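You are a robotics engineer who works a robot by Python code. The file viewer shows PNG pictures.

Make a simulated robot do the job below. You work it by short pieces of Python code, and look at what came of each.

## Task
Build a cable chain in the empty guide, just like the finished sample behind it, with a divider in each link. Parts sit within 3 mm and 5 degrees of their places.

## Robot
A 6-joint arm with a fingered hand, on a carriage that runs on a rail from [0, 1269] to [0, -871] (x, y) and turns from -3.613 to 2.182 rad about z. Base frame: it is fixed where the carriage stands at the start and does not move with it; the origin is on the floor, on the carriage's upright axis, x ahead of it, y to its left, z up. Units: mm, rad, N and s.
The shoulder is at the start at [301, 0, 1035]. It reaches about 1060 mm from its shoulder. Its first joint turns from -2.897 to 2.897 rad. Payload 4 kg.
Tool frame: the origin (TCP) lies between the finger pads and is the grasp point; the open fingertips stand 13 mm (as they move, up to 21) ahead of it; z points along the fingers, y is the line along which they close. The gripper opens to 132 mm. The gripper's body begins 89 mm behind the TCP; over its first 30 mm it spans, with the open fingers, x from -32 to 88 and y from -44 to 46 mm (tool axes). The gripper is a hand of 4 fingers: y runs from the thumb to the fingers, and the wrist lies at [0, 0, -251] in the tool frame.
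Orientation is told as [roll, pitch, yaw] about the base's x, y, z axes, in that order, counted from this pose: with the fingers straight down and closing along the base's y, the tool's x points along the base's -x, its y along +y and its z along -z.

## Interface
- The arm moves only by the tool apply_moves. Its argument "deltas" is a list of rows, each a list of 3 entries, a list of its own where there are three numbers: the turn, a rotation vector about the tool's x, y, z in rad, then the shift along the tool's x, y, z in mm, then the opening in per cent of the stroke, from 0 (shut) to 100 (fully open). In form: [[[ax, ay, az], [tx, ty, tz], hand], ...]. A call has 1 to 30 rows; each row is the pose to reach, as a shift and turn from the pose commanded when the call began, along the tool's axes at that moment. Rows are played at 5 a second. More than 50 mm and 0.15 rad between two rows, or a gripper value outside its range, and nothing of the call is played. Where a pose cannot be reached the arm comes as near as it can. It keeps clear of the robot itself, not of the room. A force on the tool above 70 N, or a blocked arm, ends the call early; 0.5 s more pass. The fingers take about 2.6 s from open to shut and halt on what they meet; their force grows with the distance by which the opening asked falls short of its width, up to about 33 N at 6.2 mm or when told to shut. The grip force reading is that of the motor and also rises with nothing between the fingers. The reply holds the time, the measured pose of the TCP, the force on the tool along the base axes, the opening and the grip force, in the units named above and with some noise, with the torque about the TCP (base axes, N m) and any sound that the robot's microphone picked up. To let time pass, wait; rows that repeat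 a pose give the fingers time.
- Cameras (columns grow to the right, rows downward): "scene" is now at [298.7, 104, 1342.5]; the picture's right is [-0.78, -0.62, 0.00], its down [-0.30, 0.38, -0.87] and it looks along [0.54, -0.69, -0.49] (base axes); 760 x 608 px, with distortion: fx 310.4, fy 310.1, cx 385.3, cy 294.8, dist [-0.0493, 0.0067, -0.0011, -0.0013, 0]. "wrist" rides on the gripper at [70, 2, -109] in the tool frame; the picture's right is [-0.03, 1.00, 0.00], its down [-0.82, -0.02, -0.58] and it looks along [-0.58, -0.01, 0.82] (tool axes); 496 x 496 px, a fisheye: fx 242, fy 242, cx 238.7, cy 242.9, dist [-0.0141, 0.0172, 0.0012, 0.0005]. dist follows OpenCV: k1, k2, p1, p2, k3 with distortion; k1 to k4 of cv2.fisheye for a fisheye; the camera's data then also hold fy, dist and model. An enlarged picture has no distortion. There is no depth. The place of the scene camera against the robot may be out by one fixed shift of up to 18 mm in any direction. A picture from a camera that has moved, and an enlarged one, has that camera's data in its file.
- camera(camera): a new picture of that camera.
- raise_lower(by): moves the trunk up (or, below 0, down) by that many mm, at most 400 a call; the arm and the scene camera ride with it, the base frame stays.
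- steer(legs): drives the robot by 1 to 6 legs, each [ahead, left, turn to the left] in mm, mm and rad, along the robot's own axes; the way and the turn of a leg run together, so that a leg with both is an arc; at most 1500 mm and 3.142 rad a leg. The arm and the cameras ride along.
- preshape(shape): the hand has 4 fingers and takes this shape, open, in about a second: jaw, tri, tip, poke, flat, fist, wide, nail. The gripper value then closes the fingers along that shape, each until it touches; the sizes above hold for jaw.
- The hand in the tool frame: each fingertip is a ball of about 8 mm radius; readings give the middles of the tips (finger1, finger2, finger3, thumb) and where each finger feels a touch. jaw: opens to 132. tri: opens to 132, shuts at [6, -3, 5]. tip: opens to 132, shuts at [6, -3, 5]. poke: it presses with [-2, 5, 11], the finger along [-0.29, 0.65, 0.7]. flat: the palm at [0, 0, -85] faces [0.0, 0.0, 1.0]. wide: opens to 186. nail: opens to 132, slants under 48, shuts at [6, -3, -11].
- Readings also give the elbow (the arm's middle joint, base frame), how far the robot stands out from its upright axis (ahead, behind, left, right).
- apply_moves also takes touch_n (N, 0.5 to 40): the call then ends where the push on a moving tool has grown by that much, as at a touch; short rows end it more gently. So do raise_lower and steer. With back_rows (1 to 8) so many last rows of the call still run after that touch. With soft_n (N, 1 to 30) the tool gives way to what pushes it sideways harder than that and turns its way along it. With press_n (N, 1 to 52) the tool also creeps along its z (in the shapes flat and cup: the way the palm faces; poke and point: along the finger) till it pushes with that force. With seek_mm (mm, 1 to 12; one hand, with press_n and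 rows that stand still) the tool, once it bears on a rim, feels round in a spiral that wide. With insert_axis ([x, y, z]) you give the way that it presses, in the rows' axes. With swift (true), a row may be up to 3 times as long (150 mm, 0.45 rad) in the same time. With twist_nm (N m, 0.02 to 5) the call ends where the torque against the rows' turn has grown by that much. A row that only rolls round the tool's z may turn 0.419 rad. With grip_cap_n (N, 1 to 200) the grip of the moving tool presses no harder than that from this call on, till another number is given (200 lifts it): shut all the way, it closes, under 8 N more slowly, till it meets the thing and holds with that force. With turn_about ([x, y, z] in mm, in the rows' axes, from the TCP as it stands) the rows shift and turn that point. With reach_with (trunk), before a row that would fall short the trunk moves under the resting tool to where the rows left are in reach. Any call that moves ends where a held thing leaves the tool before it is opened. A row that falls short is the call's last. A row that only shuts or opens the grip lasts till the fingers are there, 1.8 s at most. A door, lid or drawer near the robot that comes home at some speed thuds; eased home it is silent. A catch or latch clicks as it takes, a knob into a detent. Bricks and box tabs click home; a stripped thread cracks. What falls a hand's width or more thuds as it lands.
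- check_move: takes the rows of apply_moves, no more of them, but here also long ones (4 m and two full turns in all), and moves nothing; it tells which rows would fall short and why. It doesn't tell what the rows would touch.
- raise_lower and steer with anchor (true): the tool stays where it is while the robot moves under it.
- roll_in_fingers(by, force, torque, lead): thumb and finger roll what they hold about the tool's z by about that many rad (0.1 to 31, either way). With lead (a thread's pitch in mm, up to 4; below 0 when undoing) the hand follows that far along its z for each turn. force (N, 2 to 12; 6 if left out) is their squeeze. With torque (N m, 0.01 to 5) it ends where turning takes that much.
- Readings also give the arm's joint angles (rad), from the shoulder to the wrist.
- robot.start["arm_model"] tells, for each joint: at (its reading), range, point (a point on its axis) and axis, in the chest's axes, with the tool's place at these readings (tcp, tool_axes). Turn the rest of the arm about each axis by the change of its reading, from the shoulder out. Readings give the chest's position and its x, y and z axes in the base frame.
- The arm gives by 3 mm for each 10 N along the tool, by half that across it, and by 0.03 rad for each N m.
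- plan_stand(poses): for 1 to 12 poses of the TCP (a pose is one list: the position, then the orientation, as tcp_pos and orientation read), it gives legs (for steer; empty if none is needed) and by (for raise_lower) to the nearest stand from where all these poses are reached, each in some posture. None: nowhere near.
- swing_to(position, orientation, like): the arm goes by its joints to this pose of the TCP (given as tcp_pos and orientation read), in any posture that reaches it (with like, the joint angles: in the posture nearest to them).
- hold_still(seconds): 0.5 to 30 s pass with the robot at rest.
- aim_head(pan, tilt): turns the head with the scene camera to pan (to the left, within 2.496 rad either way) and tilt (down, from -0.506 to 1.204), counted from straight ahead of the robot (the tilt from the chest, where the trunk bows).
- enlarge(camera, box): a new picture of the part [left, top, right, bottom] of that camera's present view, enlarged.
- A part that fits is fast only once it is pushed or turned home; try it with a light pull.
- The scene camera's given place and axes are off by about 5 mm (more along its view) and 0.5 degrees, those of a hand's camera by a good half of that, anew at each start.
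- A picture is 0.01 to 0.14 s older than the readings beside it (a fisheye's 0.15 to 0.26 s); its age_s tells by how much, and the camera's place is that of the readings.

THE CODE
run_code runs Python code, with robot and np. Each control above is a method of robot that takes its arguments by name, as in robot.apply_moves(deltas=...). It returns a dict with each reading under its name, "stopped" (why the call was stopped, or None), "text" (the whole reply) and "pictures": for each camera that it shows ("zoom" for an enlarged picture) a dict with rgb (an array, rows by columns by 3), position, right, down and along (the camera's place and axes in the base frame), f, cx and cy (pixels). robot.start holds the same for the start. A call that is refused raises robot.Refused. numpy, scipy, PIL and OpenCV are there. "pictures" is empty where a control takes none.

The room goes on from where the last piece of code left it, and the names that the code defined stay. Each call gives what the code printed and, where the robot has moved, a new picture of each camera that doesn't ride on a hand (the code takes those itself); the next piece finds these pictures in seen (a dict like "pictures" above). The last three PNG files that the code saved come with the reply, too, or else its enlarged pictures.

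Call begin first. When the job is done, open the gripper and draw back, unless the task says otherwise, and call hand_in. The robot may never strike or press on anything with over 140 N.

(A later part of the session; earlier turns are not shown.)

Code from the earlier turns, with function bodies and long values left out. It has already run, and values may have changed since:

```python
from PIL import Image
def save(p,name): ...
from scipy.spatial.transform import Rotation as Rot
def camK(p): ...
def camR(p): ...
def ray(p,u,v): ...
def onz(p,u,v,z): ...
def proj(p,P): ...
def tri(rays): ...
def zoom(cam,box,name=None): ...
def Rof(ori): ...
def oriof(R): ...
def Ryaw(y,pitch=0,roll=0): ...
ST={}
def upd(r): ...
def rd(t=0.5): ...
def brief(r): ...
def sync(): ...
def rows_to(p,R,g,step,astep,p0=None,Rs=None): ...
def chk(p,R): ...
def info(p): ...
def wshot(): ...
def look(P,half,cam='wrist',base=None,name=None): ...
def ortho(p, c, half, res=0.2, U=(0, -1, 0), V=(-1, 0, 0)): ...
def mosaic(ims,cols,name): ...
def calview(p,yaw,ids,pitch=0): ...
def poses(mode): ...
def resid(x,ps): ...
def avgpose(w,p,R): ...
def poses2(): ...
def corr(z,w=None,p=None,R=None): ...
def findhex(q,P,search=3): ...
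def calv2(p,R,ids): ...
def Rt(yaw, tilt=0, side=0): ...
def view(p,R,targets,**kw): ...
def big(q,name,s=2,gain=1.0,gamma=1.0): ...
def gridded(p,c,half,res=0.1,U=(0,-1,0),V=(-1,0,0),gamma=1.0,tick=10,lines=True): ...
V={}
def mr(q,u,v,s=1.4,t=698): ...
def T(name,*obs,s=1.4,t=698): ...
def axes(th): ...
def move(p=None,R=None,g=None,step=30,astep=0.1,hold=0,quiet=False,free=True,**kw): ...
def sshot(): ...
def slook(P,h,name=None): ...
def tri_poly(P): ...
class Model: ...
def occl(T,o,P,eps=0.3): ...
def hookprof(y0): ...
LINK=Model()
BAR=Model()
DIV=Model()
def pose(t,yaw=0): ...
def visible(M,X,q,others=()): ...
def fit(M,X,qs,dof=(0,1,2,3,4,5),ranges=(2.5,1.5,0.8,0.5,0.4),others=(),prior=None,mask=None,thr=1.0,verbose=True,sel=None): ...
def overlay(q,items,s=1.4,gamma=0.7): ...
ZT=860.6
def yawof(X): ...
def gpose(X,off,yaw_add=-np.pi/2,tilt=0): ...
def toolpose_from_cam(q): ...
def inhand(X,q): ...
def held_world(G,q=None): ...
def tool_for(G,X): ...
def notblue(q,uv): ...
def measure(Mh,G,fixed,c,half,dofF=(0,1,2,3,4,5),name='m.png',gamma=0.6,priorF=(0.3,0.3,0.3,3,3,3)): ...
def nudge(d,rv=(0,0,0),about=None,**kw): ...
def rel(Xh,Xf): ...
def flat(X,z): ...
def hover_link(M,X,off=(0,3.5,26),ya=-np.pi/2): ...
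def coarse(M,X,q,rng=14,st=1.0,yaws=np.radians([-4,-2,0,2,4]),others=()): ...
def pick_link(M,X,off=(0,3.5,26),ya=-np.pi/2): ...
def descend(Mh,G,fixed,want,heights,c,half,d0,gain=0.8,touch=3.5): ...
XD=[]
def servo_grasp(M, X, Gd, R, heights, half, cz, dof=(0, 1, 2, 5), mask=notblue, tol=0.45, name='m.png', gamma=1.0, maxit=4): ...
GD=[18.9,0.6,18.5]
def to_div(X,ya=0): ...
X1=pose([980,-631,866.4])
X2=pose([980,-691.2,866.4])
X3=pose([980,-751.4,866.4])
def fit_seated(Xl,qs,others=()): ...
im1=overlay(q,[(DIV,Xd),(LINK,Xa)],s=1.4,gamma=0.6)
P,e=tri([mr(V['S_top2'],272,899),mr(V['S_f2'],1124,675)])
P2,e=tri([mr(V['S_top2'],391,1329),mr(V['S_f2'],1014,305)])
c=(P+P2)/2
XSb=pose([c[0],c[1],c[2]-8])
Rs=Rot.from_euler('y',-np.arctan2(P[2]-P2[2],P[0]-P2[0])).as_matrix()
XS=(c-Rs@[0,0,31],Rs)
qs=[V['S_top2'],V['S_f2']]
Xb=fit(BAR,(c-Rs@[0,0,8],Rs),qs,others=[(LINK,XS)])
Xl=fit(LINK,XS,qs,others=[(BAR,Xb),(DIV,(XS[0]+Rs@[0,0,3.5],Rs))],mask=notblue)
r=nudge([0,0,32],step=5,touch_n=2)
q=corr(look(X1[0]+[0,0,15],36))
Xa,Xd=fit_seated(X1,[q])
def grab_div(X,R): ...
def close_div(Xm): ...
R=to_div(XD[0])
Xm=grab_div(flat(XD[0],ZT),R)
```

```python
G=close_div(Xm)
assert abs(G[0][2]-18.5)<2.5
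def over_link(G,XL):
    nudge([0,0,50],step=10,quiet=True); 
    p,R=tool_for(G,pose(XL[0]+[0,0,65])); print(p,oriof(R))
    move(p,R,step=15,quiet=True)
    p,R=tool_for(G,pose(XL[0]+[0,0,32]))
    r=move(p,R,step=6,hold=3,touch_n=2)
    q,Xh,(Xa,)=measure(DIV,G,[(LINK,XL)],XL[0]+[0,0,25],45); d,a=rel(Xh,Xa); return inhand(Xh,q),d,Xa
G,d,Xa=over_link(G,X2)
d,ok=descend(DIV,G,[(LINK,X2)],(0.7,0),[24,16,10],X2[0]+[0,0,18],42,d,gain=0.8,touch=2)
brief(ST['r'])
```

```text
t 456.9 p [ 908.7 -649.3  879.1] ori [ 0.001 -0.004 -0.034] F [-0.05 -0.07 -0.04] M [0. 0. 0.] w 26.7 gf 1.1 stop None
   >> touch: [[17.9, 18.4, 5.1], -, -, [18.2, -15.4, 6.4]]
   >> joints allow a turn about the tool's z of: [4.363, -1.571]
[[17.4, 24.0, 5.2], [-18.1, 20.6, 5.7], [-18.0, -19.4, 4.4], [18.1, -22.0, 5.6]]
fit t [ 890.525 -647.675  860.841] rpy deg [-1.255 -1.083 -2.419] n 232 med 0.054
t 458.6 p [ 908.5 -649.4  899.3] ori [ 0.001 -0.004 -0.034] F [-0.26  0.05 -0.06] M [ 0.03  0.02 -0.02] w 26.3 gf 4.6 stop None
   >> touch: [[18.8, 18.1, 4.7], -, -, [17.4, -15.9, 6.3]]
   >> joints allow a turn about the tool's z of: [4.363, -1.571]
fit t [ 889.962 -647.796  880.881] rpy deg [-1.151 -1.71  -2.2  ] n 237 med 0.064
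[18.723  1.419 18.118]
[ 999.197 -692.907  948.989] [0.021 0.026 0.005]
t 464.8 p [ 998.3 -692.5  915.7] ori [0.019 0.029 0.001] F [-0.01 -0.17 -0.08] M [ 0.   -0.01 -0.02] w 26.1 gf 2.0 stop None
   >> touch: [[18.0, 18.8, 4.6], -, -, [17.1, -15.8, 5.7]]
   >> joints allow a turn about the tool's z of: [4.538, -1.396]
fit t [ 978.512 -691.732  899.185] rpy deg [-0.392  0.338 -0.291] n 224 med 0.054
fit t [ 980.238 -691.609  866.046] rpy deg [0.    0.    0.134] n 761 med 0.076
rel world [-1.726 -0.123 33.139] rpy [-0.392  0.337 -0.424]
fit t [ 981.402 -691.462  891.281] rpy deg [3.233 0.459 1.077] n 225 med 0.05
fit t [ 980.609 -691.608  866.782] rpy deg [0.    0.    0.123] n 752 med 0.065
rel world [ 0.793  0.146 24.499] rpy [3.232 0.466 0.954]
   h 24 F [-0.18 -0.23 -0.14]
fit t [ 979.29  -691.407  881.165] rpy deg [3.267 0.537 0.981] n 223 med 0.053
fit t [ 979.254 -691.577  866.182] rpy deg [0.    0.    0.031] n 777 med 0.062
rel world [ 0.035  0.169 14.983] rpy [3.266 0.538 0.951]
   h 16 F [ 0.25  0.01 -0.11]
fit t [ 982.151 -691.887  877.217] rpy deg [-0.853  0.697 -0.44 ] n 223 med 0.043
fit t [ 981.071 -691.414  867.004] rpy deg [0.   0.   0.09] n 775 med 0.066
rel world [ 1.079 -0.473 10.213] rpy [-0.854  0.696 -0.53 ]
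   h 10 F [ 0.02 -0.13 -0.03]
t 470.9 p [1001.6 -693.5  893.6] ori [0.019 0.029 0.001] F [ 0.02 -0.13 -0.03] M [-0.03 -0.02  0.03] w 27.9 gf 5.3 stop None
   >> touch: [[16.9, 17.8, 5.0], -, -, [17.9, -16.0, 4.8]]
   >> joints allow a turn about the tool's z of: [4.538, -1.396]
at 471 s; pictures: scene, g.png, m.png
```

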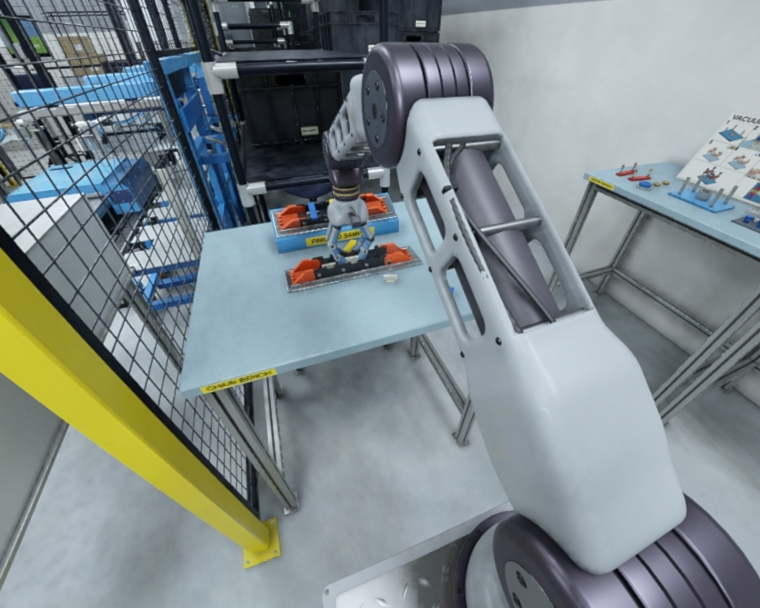

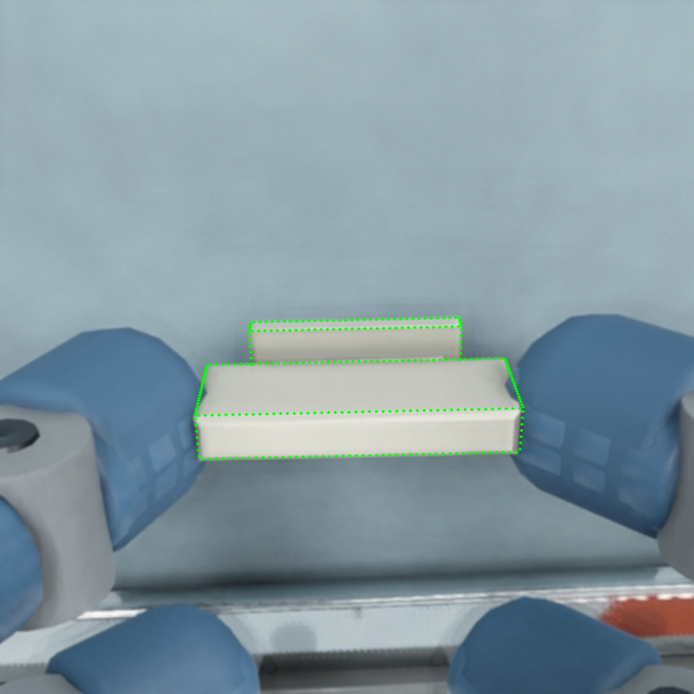

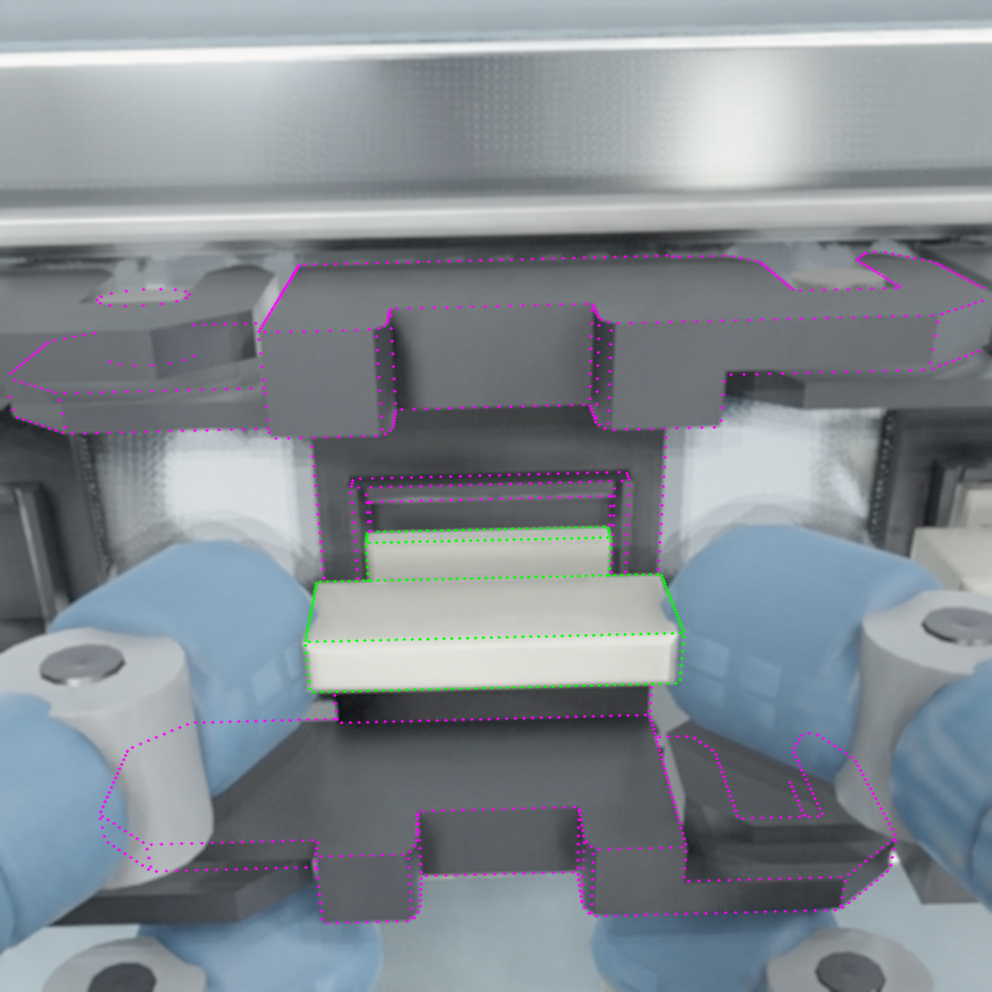

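```python
def measure(Mh,G,fixed,c,half,dofF=(0,1,2,5),name='m.png',gamma=0.6,priorF=(0.3,0.3,0.3,3,3,3)):
    wshot(); q=corr(look(c,half)); Xh=held_world(G,q); mk=notblue if Mh is not BAR else None
    if Mh is DIV:
        Xh=fit(Mh,Xh,[q],dof=(0,1),ranges=(3,2,1),verbose=False); mk=None
    Xh=fit(Mh,Xh,[q],mask=mk,ranges=(1.5,0.8,0.5,0.4))
    out=[]
    for k,(M,X) in enumerate(fixed):
        out.append((M,fit(M,X,[q],others=[(Mh,Xh)]+[f for j,f in enumerate(fixed) if j!=k],dof=dofF,mask=notblue,prior=priorF,ranges=(2,1.2,0.8,0.5,0.4))))
    if name: Image.fromarray(overlay(q,[(Mh,Xh)]+out,s=1.6,gamma=gamma)).save(name)
    return q,Xh,[o[1] for o in out]
def insert_div(G,XL,d):
    r=nudge([-d[0]*0.7,-d[1]*0.7,7.8-d[2]],step=1,quiet=True,touch_n=2)
    for it in range(5):
        q,Xh,(Xa,)=measure(DIV,G,[(LINK,XL)],XL[0]+[0,0,15],38); d,a=rel(Xh,Xa)
        if max(abs(d[0]),abs(d[1]))<0.4: break
        r=nudge([-d[0]*0.6,-d[1]*0.6,0],step=1,quiet=True)
    else: return False
    r=nudge([0,0,1.2-d[2]],step=0.6,touch_n=2)
    q,Xh,(Xa,)=measure(DIV,G,[(LINK,XL)],XL[0]+[0,0,15],34); d,a=rel(Xh,Xa)
    return d
d=insert_div(G,X2,d)
```

```text
fit t [ 981.497 -690.935  874.453] rpy deg [0.995 0.896 0.349] n 252 med 0.051
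fit t [ 981.069 -691.06   867.082] rpy deg [0.    0.    0.012] n 696 med 0.052
rel world [0.428 0.125 7.372] rpy [0.995 0.896 0.337]
fit t [ 981.457 -691.009  874.723] rpy deg [1.414 0.674 0.434] n 254 med 0.047
fit t [ 981.058 -691.034  867.091] rpy deg [0.    0.    0.022] n 700 med 0.053
rel world [0.399 0.025 7.631] rpy [1.414 0.675 0.411]
t 476.2 p [1000.2 -692.5  886.5] ori [0.019 0.029 0.001] F [0.4 0.5 1.2] M [0.02 0.01 0.04] w 25.2 gf 4.2 stop stopped in row 11: the force on the tool changed by as much as was asked; the commanded pose now lies on the row's line, as far along as the tool got
   >> touch: [[17.4, 18.2, 5.0], -, -, [17.9, -15.2, 6.9]]
   >> joints allow a turn about the tool's z of: [4.538, -1.396]
   >> stopped in row 11: the force on the tool changed by as much as was asked; the commanded pose now lies on the row's line, as far along as the tool got
fit t [ 981.148 -691.605  870.187] rpy deg [ 0.026 -0.217  0.13 ] n 273 med 0.04
fit t [ 980.65  -691.622  866.613] rpy deg [0.    0.    0.065] n 642 med 0.047
rel world [0.499 0.017 3.574] rpy [ 0.026 -0.217  0.065]
at 476 s; pictures: scene, m.png
```

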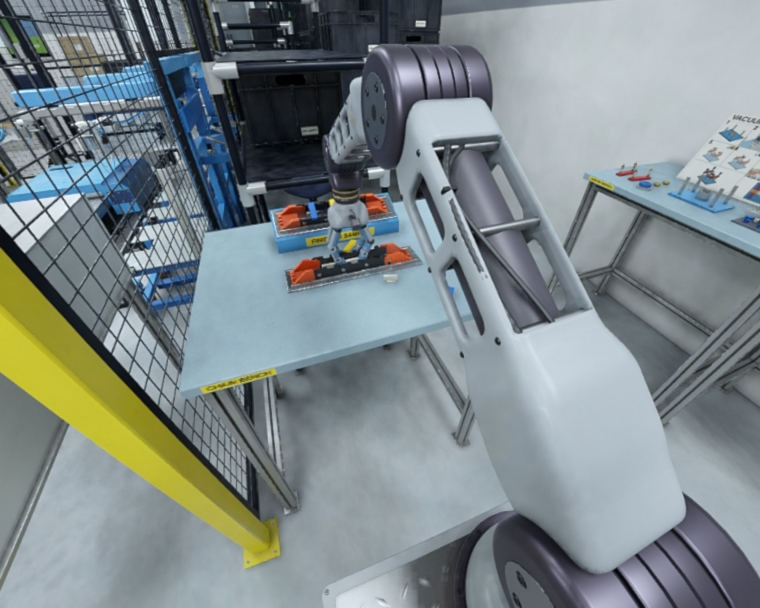

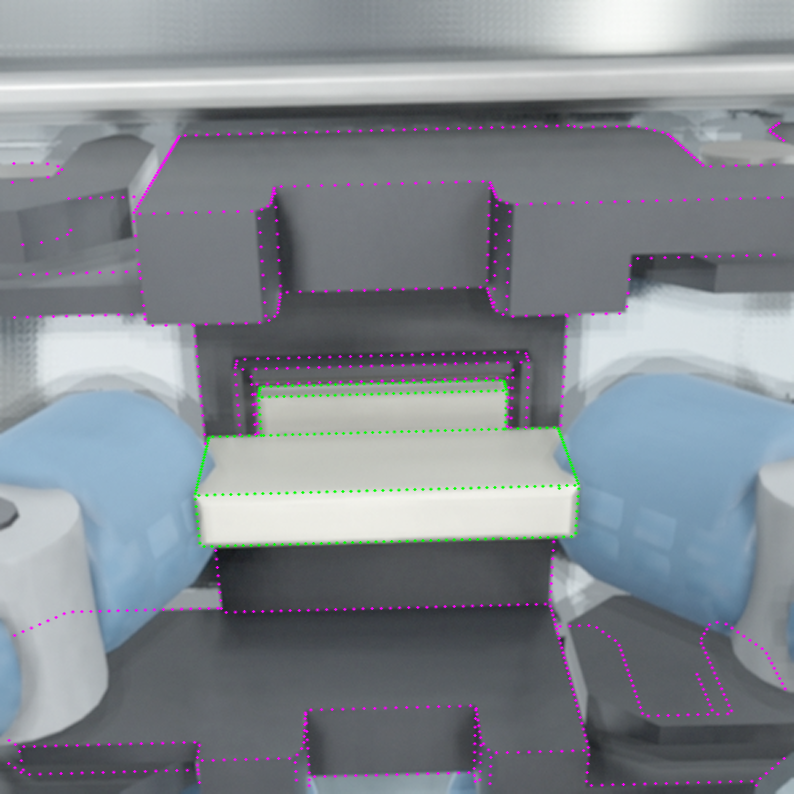

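```python
def release_div(XL,sx=1):
    r=move(g=29,hold=7,free=False); print(r['fingertips'])
    r=nudge([0.7*sx,0,8],step=2,touch_n=2)
    r=nudge([0,0,32],step=5,touch_n=2); sync()
    wshot(); q=corr(look(XL[0]+[0,0,15],50)); Xa,Xd=fit_seated(XL,[q])
    Image.fromarray(overlay(q,[(DIV,Xd),(LINK,Xa)],s=1.6,gamma=0.6)).save('g.png')
release_div(X2)
nudge([0,0,30],quiet=True); sync()
move([930,-740,960],Rt(-1.7),g=33,quiet=True)
R=to_div(XD[1],-np.pi)
Xm=grab_div(flat(XD[1],ZT),R); brief(ST['r'])
```

```text
t 478.7 p [1000.2 -692.5  886.3] ori [0.019 0.029 0.001] F [-0.13  0.01  0.17] M [0.02 0.03 0.01] w 37.8 gf 0.1 stop None
   >> joints allow a turn about the tool's z of: [4.538, -1.396]
[[18.0, 28.1, 6.1], [-18.2, 27.0, 4.9], [-17.8, -26.9, 4.8], [18.1, -28.5, 6.0]]
t 480.3 p [1000.7 -692.9  895.2] ori [0.019 0.029 0.001] F [-0.32 -0.06  0.01] M [-0.02  0.   -0.01] w 37.8 gf 0.1 stop None
   >> joints allow a turn about the tool's z of: [4.538, -1.396]
t 482.3 p [1000.4 -691.5  926.6] ori [0.019 0.029 0.001] F [-0.09  0.22  0.51] M [0.02 0.03 0.03] w 37.8 gf 0.0 stop None
   >> joints allow a turn about the tool's z of: [4.538, -1.396]
fit t [ 979.819 -690.811  865.974] rpy deg [0.    0.    0.136] n 765 med 0.072
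fit t [ 979.105 -691.156  870.123] rpy deg [-0.421  3.187 -0.249] n 201 med 0.061
rel world [-0.714 -0.344  4.149] rpy [-0.428  3.186 -0.385]
h 14 err [ -1.681   2.582 -14.1  ] part [ 895.823 -764.438  860.527] -16.1 tool yaw 163.97
h 0 err [  0.7    -0.753 -14.268] part [ 896.527 -763.427  860.356] -16.21 tool yaw 163.91
h 0 err [-0.578 -0.252 -0.329] part [ 897.125 -764.575  859.685] -16.2 tool yaw 163.93
h 0 err [-0.53  -0.276 -0.308] part [ 897.175 -764.6    859.805] -16.16 tool yaw 163.93
h 0 err [ 0.473 -0.656  0.854] part [ 896.723 -764.239  860.337] -16.16 tool yaw 163.92
h 0 err [ 0.945  0.693 -0.289] part [ 896.454 -764.568  859.905] -16.09 tool yaw 163.94
t 498.5 p [ 876.8 -759.5  878. ] ori [-0.003  0.001  2.861] F [-0.37  0.14 -0.32] M [ 0.    0.   -0.02] w 42.1 gf 0.0 stop None
   >> joints allow a turn about the tool's z of: [1.222, -4.712]
at 499 s; pictures: scene, g.png, m.png
```

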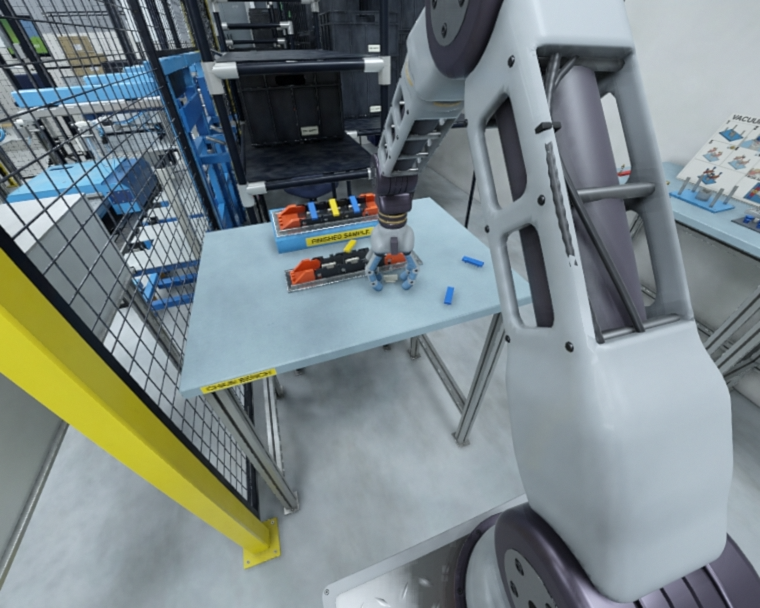

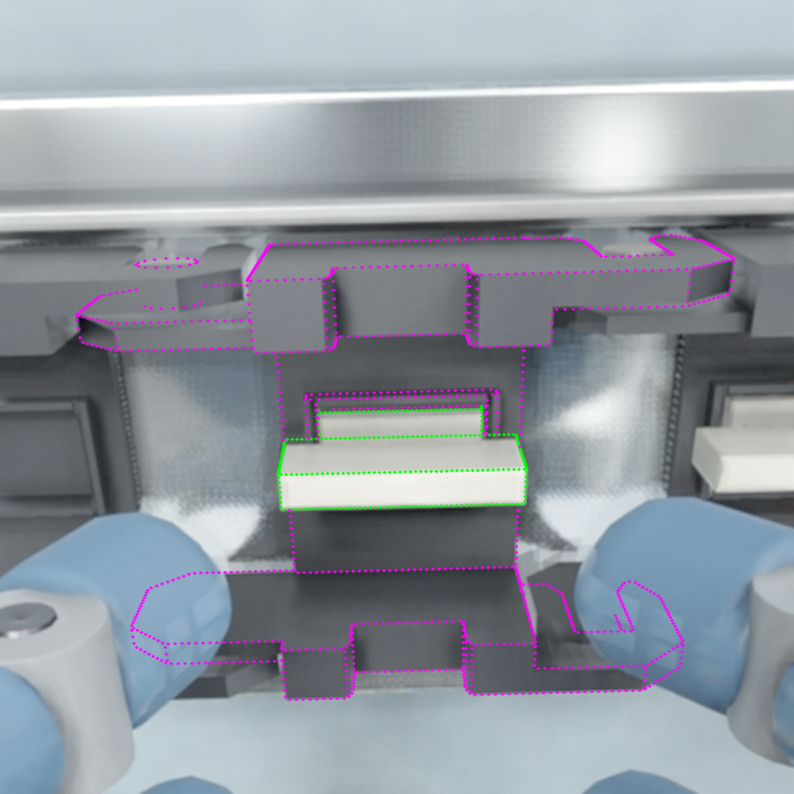

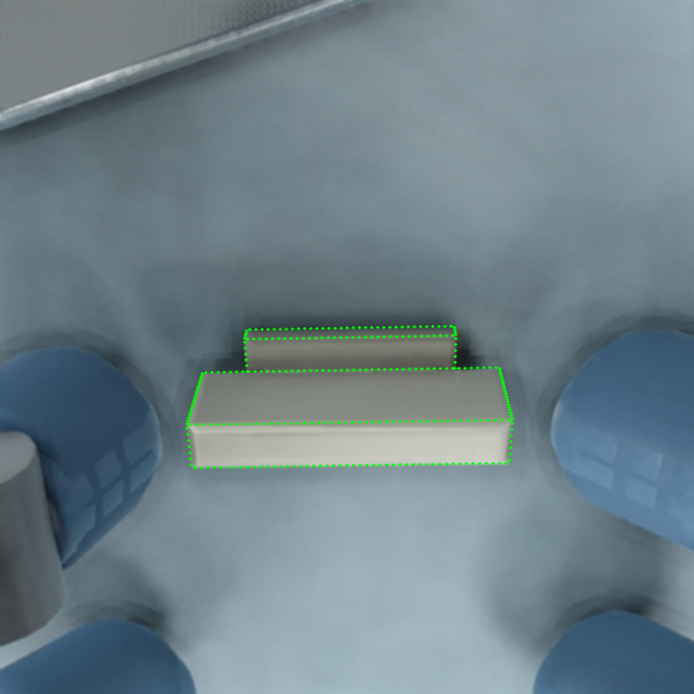

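```python
Xm=servo_grasp(DIV,flat(Xm,ZT),GD,R,[0],35,10,maxit=6,tol=0.65)
G=close_div(Xm)
assert abs(G[0][2]-18.5)<2.5
G,d,Xa=over_link(G,X3)
d,ok=descend(DIV,G,[(LINK,X3)],(-0.7,0),[24,16,10],X3[0]+[0,0,18],42,d,gain=0.8,touch=2)
brief(ST['r'])
```

```text
h 0 err [ 0.921  0.71  -0.369] part [ 896.431 -764.551  859.826] -16.18 tool yaw 163.94
h 0 err [-0.479  0.05   0.743] part [ 896.92  -763.986  860.076] -16.19 tool yaw 163.94
t 503.0 p [ 879.  -758.   877.9] ori [-0.003  0.001  2.861] F [0.04 0.01 0.18] M [ 0.03 -0.02  0.01] w 27.8 gf 5.6 stop None
   >> touch: [[18.9, 16.8, 5.6], -, -, [18.3, -17.4, 6.2]]
   >> joints allow a turn about the tool's z of: [1.222, -4.712]
[[17.9, 24.6, 5.7], [-18.2, 18.4, 4.2], [-18.1, -19.0, 4.5], [17.9, -23.3, 5.7]]
fit t [ 896.998 -764.236  860.919] rpy deg [ -0.681   1.179 -15.86 ] n 225 med 0.072
t 504.9 p [ 878.7 -758.8  899.1] ori [-0.003  0.001  2.861] F [-0.02 -0.03  0.23] M [ 0.   -0.01  0.04] w 25.1 gf 3.4 stop None
   >> touch: [[18.0, 18.2, 5.8], -, -, [17.7, -16.4, 5.9]]
   >> joints allow a turn about the tool's z of: [1.222, -4.712]
fit t [ 894.85  -765.113  878.086] rpy deg [ -0.785  -1.602 -15.462] n 219 med 0.058
[17.104  1.164 20.935]
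[ 963.474 -750.393  952.802] [-0.015 -0.027  3.132]
t 511.1 p [ 964.2 -750.4  920.1] ori [-0.011 -0.026  3.127] F [0.01 0.39 0.23] M [ 0.01 -0.03  0.01] w 27.0 gf 3.3 stop None
   >> touch: [[17.9, 17.4, 6.2], -, -, [18.0, -17.2, 5.1]]
   >> joints allow a turn about the tool's z of: [1.396, -4.363]
fit t [ 980.904 -751.318  898.362] rpy deg [ 2.292 -0.755 -1.736] n 249 med 0.063
fit t [ 980.518 -752.244  866.249] rpy deg [0.    0.    0.081] n 752 med 0.076
rel world [ 0.386  0.926 32.113] rpy [ 2.293 -0.751 -1.817]
fit t [ 980.43  -752.067  889.622] rpy deg [ 2.49  -0.492 -1.746] n 241 med 0.051
fit t [ 981.236 -752.156  866.212] rpy deg [0.    0.    0.092] n 700 med 0.066
rel world [-0.805  0.089 23.41 ] rpy [ 2.491 -0.488 -1.838]
   h 24 F [0.22 0.25 0.18]
fit t [ 979.916 -752.86   883.089] rpy deg [ 2.537 -0.468 -1.609] n 236 med 0.044
fit t [ 980.7   -752.948  867.198] rpy deg [0.   0.   0.13] n 734 med 0.066
rel world [-0.784  0.088 15.891] rpy [ 2.538 -0.463 -1.739]
   h 16 F [ 0.02 -0.01 -0.22]
fit t [ 979.42  -751.153  878.457] rpy deg [ 1.926 -0.712 -1.51 ] n 243 med 0.044
fit t [ 980.309 -751.31   867.136] rpy deg [0.    0.    0.042] n 777 med 0.064
rel world [-0.889  0.157 11.321] rpy [ 1.927 -0.71  -1.551]
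   h 10 F [-0.2  -0.1   0.05]
t 516.8 p [ 962.  -750.1  899.3] ori [-0.011 -0.026  3.127] F [-0.2  -0.1   0.05] M [ 0.02 -0.02 -0.05] w 25.8 gf 2.6 stop None
   >> touch: [[18.4, 18.3, 6.8], -, -, [18.1, -16.0, 6.1]]
   >> joints allow a turn about the tool's z of: [1.396, -4.363]
at 517 s; pictures: scene, g.png, m.png
```

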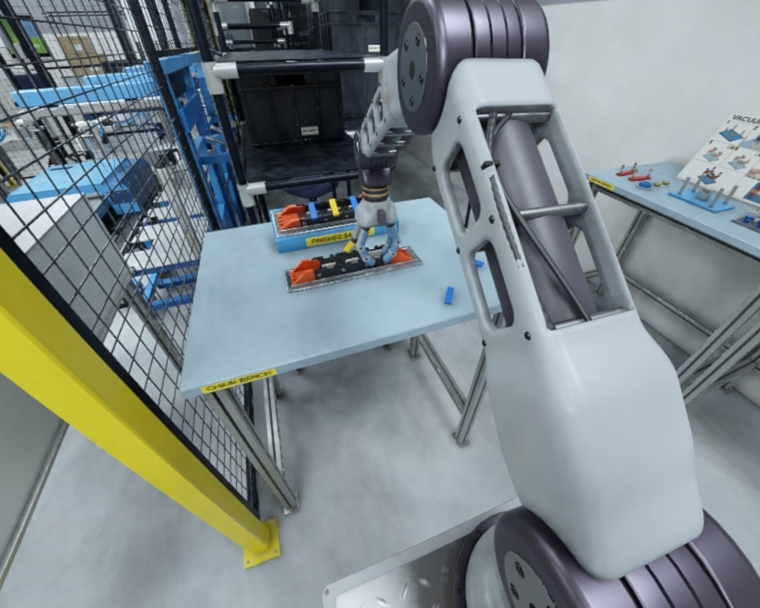

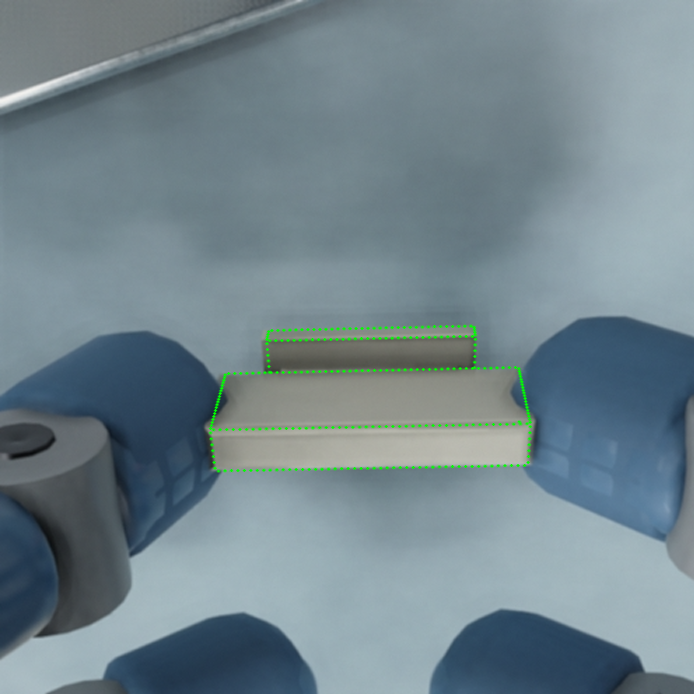

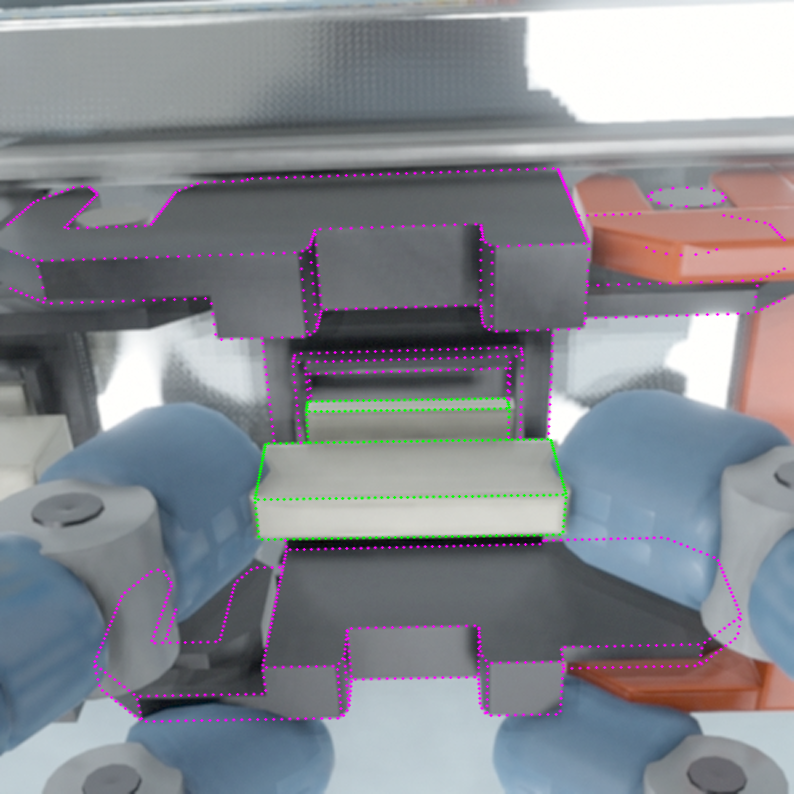

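```python
q,Xh,(Xa,)=measure(DIV,G,[(LINK,X3)],X3[0]+[0,0,18],34); d,a=rel(Xh,Xa); G=inhand(Xh,q); print(G[0])
nudge([0,0,0],rv=np.radians([-1.1,0.3,1.1]),about=Xh[0],quiet=True)
q,Xh,(Xa,)=measure(DIV,G,[(LINK,X3)],X3[0]+[0,0,18],34,name='g.png'); d,a=rel(Xh,Xa); G=inhand(Xh,q); print(G[0])
if np.abs(a).max()<1.6:
    d=insert_div(G,X3,d)
brief(ST['r'])
```

```text
fit t [ 979.338 -751.088  878.36 ] rpy deg [ 2.274 -0.439 -1.66 ] n 248 med 0.038
fit t [ 980.31  -751.298  867.16 ] rpy deg [0.    0.    0.039] n 692 med 0.056
rel world [-0.971  0.21  11.199] rpy [ 2.275 -0.437 -1.7  ]
[17.247  0.359 21.037]
fit t [ 979.275 -751.286  878.441] rpy deg [ 1.792 -0.159 -0.367] n 245 med 0.044
fit t [ 980.479 -751.451  867.307] rpy deg [ 0.    0.   -0.01] n 692 med 0.06
rel world [-1.203  0.164 11.134] rpy [ 1.792 -0.16  -0.357]
[17.275  0.213 20.844]
t 517.9 p [ 962.  -750.3  899.3] ori [ 0.004 -0.032 -3.133] F [-0.39  0.   -0.38] M [ 0.01 -0.01  0.02] w 25.8 gf 3.1 stop None
   >> touch: [[18.1, 16.3, 5.3], -, -, [18.1, -17.3, 5.5]]
   >> joints allow a turn about the tool's z of: [1.396, -4.363]
at 518 s; pictures: scene, m.png, g.png
```

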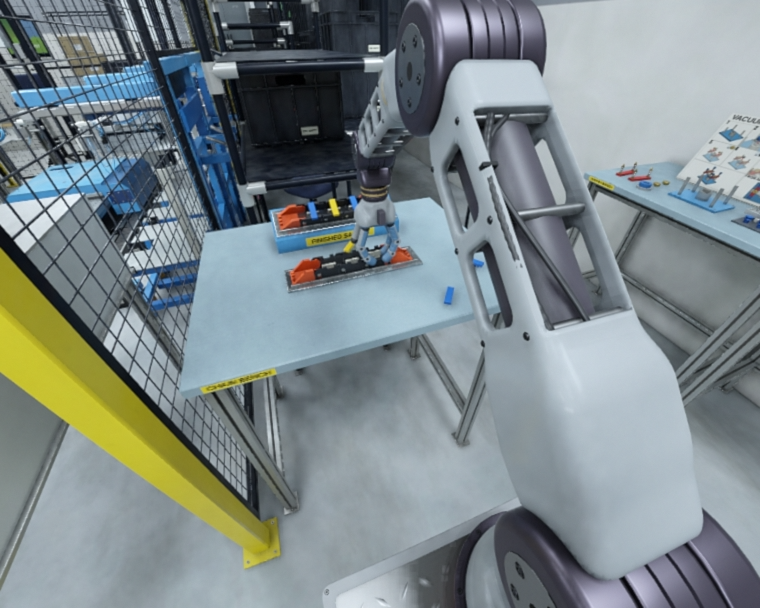

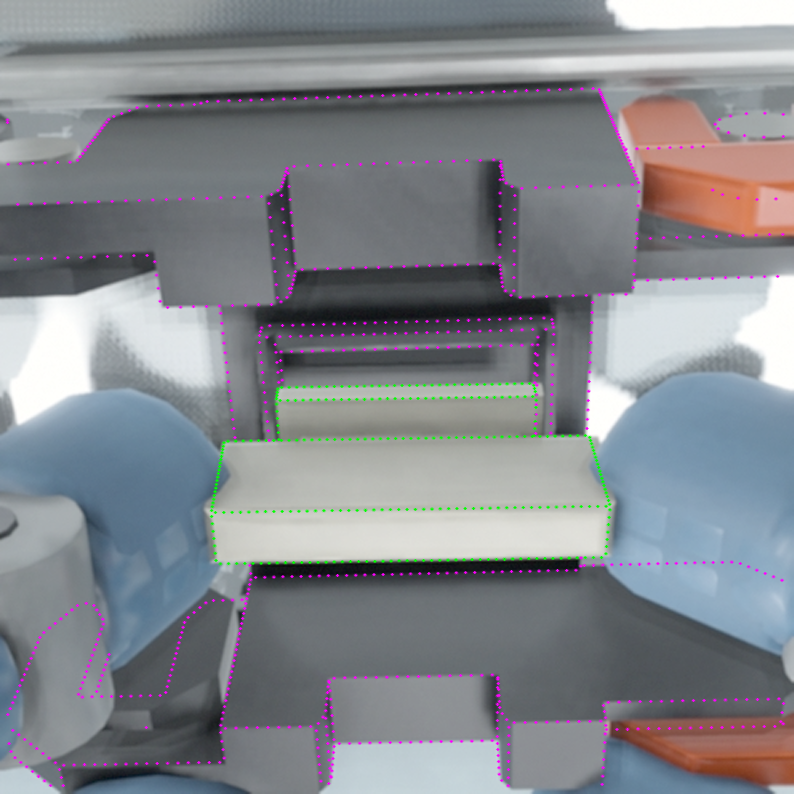

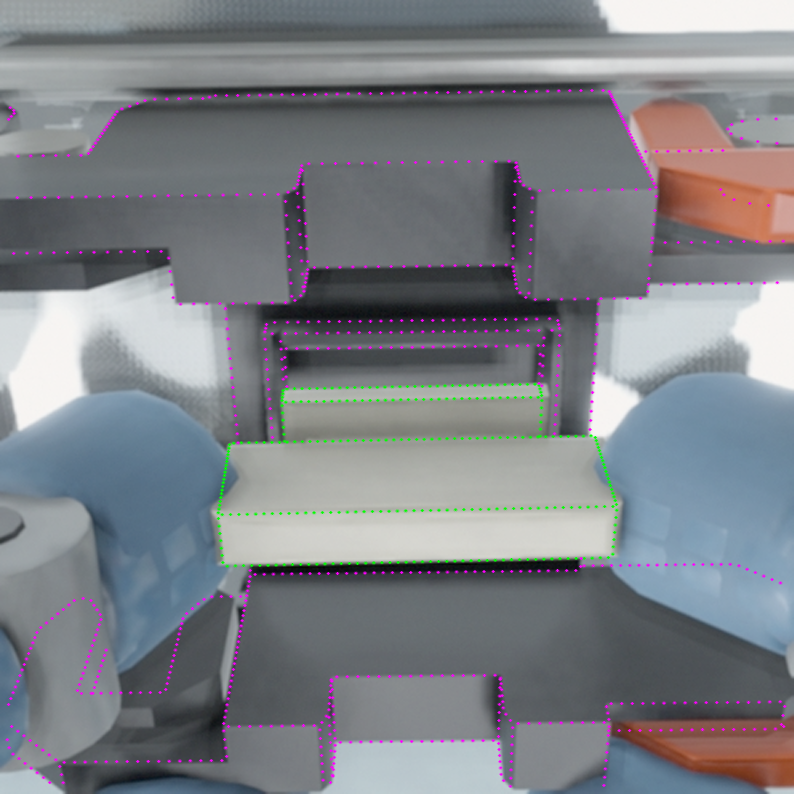

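```python
wshot(); q=corr(look(X3[0]+[0,0,20],24))
G2=(np.array([18.5,0.5,18.3]),G[1])
ims=[]
for GG in (G,G2):
    X=held_world(GG,q); X=fit(DIV,X,[q],dof=(0,1),ranges=(1,0.5),verbose=False); X=fit(DIV,X,[q],ranges=(0.5,0.4,0.3)); print(inhand(X,q)[0]); ims.append(overlay(q,[(DIV,X)],s=1.6,gamma=0.8))
mosaic(ims,2,'m.png')
```

```text
fit t [ 979.159 -751.298  878.212] rpy deg [ 1.452  0.124 -0.206] n 246 med 0.028
[17.166  0.223 21.076]
fit t [ 980.083 -751.594  880.578] rpy deg [0.91  1.636 0.201] n 266 med 0.036
[18.012  0.537 18.683]
at 518 s; pictures: m.png
```

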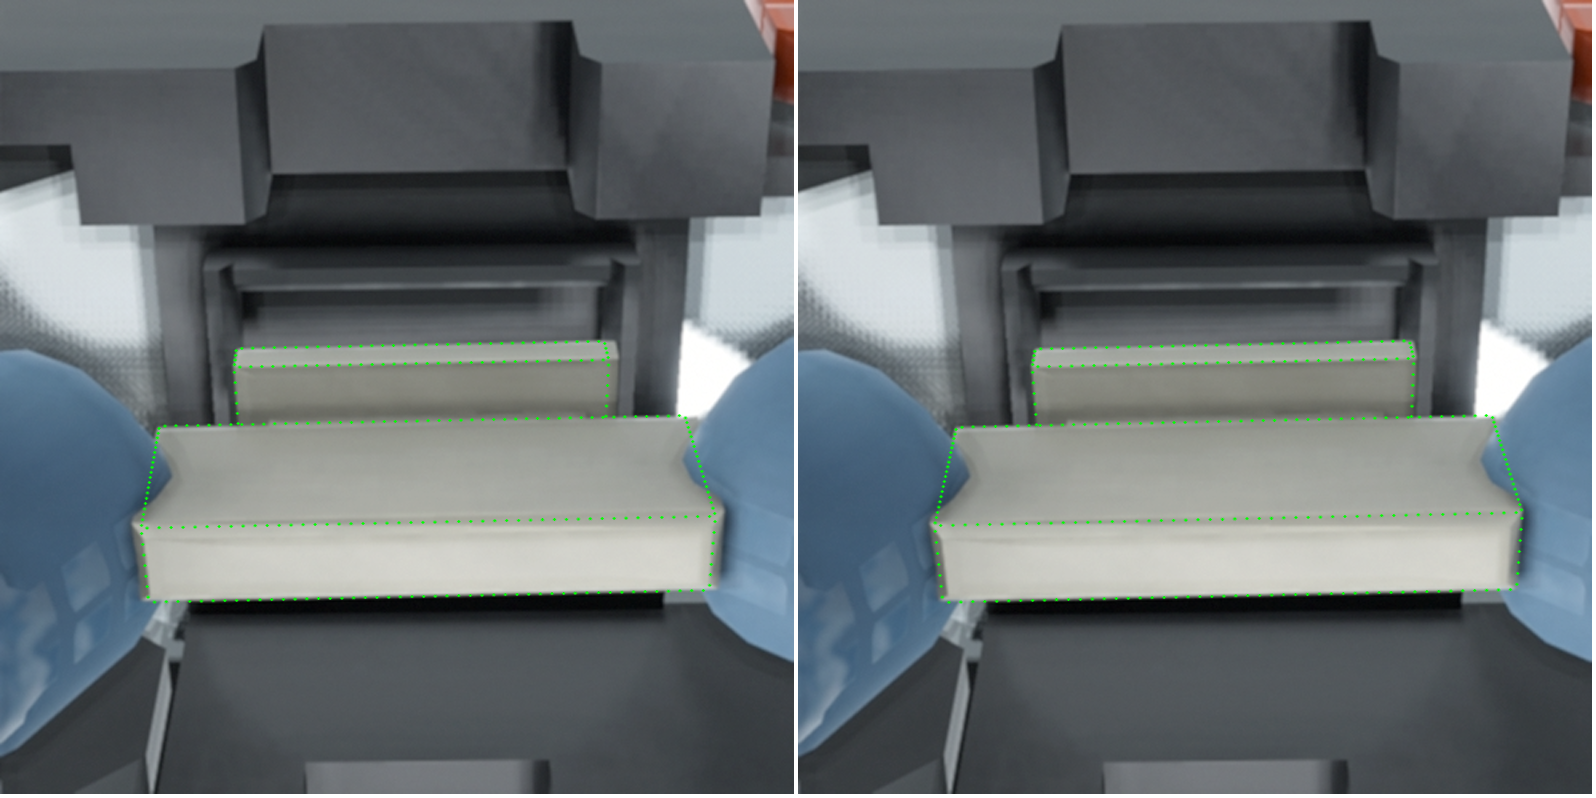

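```python
G=inhand(X,q); G=(np.array([G[0][0]+0.15,G[0][1],18.35]),G[1])
def measure(Mh,G,fixed,c,half,dofF=(0,1,2,5),name='m.png',gamma=0.6,priorF=(0.3,0.3,0.3,3,3,3)):
    wshot(); q=corr(look(c,half)); Xh=held_world(G,q); mk=notblue if Mh is not BAR else None
    if Mh is DIV:
        Xh=fit(Mh,Xh,[q],dof=(0,1),ranges=(2,1),verbose=False); Xh=fit(Mh,Xh,[q],dof=(0,1,3,4,5),ranges=(0.6,0.4,0.3))
    else: Xh=fit(Mh,Xh,[q],mask=mk,ranges=(1.5,0.8,0.5,0.4))
    out=[]
    for k,(M,X) in enumerate(fixed):
        out.append((M,fit(M,X,[q],others=[(Mh,Xh)]+[f for j,f in enumerate(fixed) if j!=k],dof=dofF,mask=notblue,prior=priorF,ranges=(2,1.2,0.8,0.5,0.4))))
    if name: Image.fromarray(overlay(q,[(Mh,Xh)]+out,s=1.6,gamma=gamma)).save(name)
    return q,Xh,[o[1] for o in out]
nudge([0,0,0],rv=np.radians([-0.5,-1.2,0]),about=X[0],quiet=True)
q,Xh,(Xa,)=measure(DIV,G,[(LINK,X3)],X3[0]+[0,0,18],34,name='g.png'); d,a=rel(Xh,Xa)
if np.abs(a).max()<1.6:
    d=insert_div(G,X3,d)
brief(ST['r'])
```

```text
fit t [ 981.381 -753.106  880.467] rpy deg [-0.15   0.514  0.544] n 256 med 0.052
fit t [ 980.69  -751.783  866.945] rpy deg [0.    0.    0.019] n 434 med 0.08
rel world [ 0.69  -1.323 13.522] rpy [-0.15   0.514  0.525]
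fit t [ 981.393 -750.6    873.576] rpy deg [-0.701  0.469  0.588] n 247 med 0.071
fit t [ 981.288 -751.735  868.174] rpy deg [ 0.     0.    -0.002] n 452 med 0.08
rel world [0.105 1.135 5.402] rpy [-0.701  0.469  0.589]
fit t [ 979.495 -752.478  873.776] rpy deg [ 1.826  0.564 -0.438] n 254 med 0.08
fit t [ 980.646 -752.368  866.606] rpy deg [ 0.     0.    -0.013] n 704 med 0.064
rel world [-1.151 -0.11   7.171] rpy [ 1.826  0.563 -0.425]
fit t [ 980.281 -752.333  874.007] rpy deg [-0.02   0.739  0.605] n 214 med 0.047
fit t [ 980.242 -752.97   867.088] rpy deg [0.    0.    0.008] n 742 med 0.073
rel world [0.039 0.636 6.919] rpy [-0.02   0.739  0.597]
fit t [ 980.178 -752.372  874.107] rpy deg [-0.525  0.541  0.44 ] n 229 med 0.049
fit t [ 980.205 -752.937  867.102] rpy deg [0.    0.    0.009] n 732 med 0.079
rel world [-0.027  0.566  7.005] rpy [-0.525  0.541  0.431]
fit t [ 980.163 -751.63   873.244] rpy deg [-0.656  0.703  0.629] n 218 med 0.052
fit t [ 980.532 -751.146  866.26 ] rpy deg [0.    0.    0.007] n 756 med 0.072
rel world [-0.369 -0.484  6.984] rpy [-0.656  0.703  0.622]
t 526.3 p [ 962.7 -751.1  891.2] ori [ 0.01  -0.016 -3.135] F [ 0.17 -0.02  0.18] M [0.03 0.01 0.  ] w 25.9 gf 2.9 stop None
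   >> touch: [[18.0, 17.3, 5.6], -, -, [17.0, -16.6, 5.8]]
   >> joints allow a turn about the tool's z of: [1.396, -4.538]
at 526 s; pictures: scene, g.png, m.png
```

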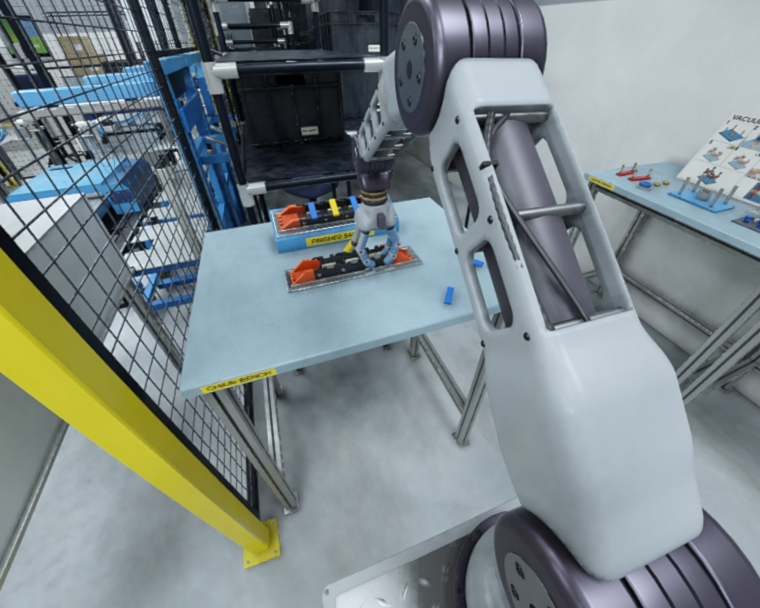

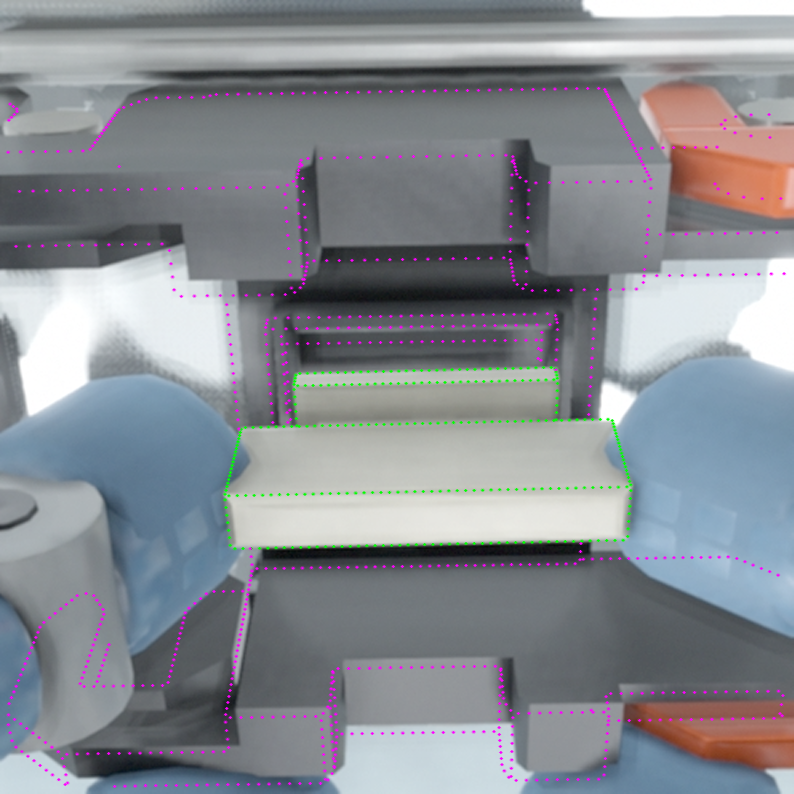

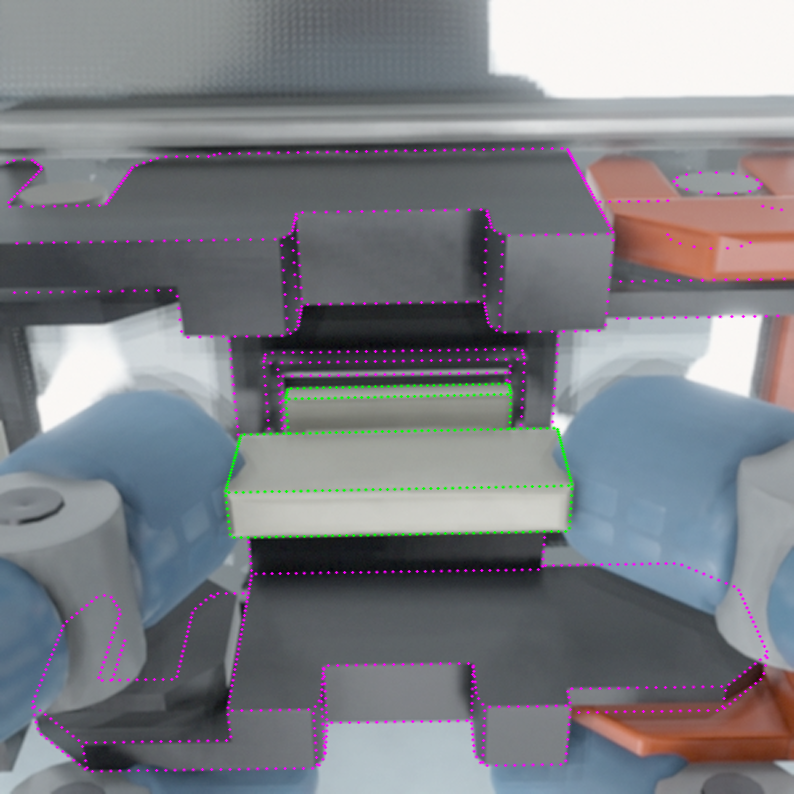

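```python
X3=pose([980.3,-752,866.6])
q,Xh,(Xa,)=measure(DIV,G,[(LINK,X3)],X3[0]+[0,0,15],38,name='g.png'); d,a=rel(Xh,Xa)
if max(abs(d[0]),abs(d[1]))<0.7:
    r=nudge([-d[0]*0.4,-d[1]*0.4,1.2-d[2]],step=0.6,touch_n=2)
    q,Xh,(Xa,)=measure(DIV,G,[(LINK,X3)],X3[0]+[0,0,15],34); d,a=rel(Xh,Xa)
```

```text
fit t [ 980.241 -751.546  873.147] rpy deg [-0.358  0.858  0.719] n 234 med 0.059
fit t [ 980.531 -751.172  866.205] rpy deg [0.    0.    0.002] n 756 med 0.07
rel world [-0.29  -0.374  6.942] rpy [-0.358  0.858  0.717]
t 528.4 p [ 963.6 -751.6  889.1] ori [ 0.01  -0.016 -3.135] F [-1.4 -0.5  0.4] M [-0.02  0.01  0.  ] w 27.1 gf 3.1 stop stopped in row 8: the force on the tool changed by as much as was asked; the commanded pose now lies on the row's line, as far along as the tool got
   >> touch: [[18.1, 17.7, 5.1], [-10.7, 35.6, -9.1], [-9.8, -33.4, -9.3], [18.9, -15.5, 5.2]]
   >> joints allow a turn about the tool's z of: [1.396, -4.538]
   >> stopped in row 8: the force on the tool changed by as much as was asked; the commanded pose now lies on the row's line, as far along as the tool got
fit t [ 980.467 -751.779  870.376] rpy deg [0.427 1.264 0.551] n 220 med 0.048
fit t [ 980.578 -752.047  867.136] rpy deg [ 0.     0.    -0.043] n 676 med 0.064
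rel world [-0.111  0.268  3.241] rpy [0.428 1.263 0.594]
at 528 s; pictures: scene, g.png, m.png
```

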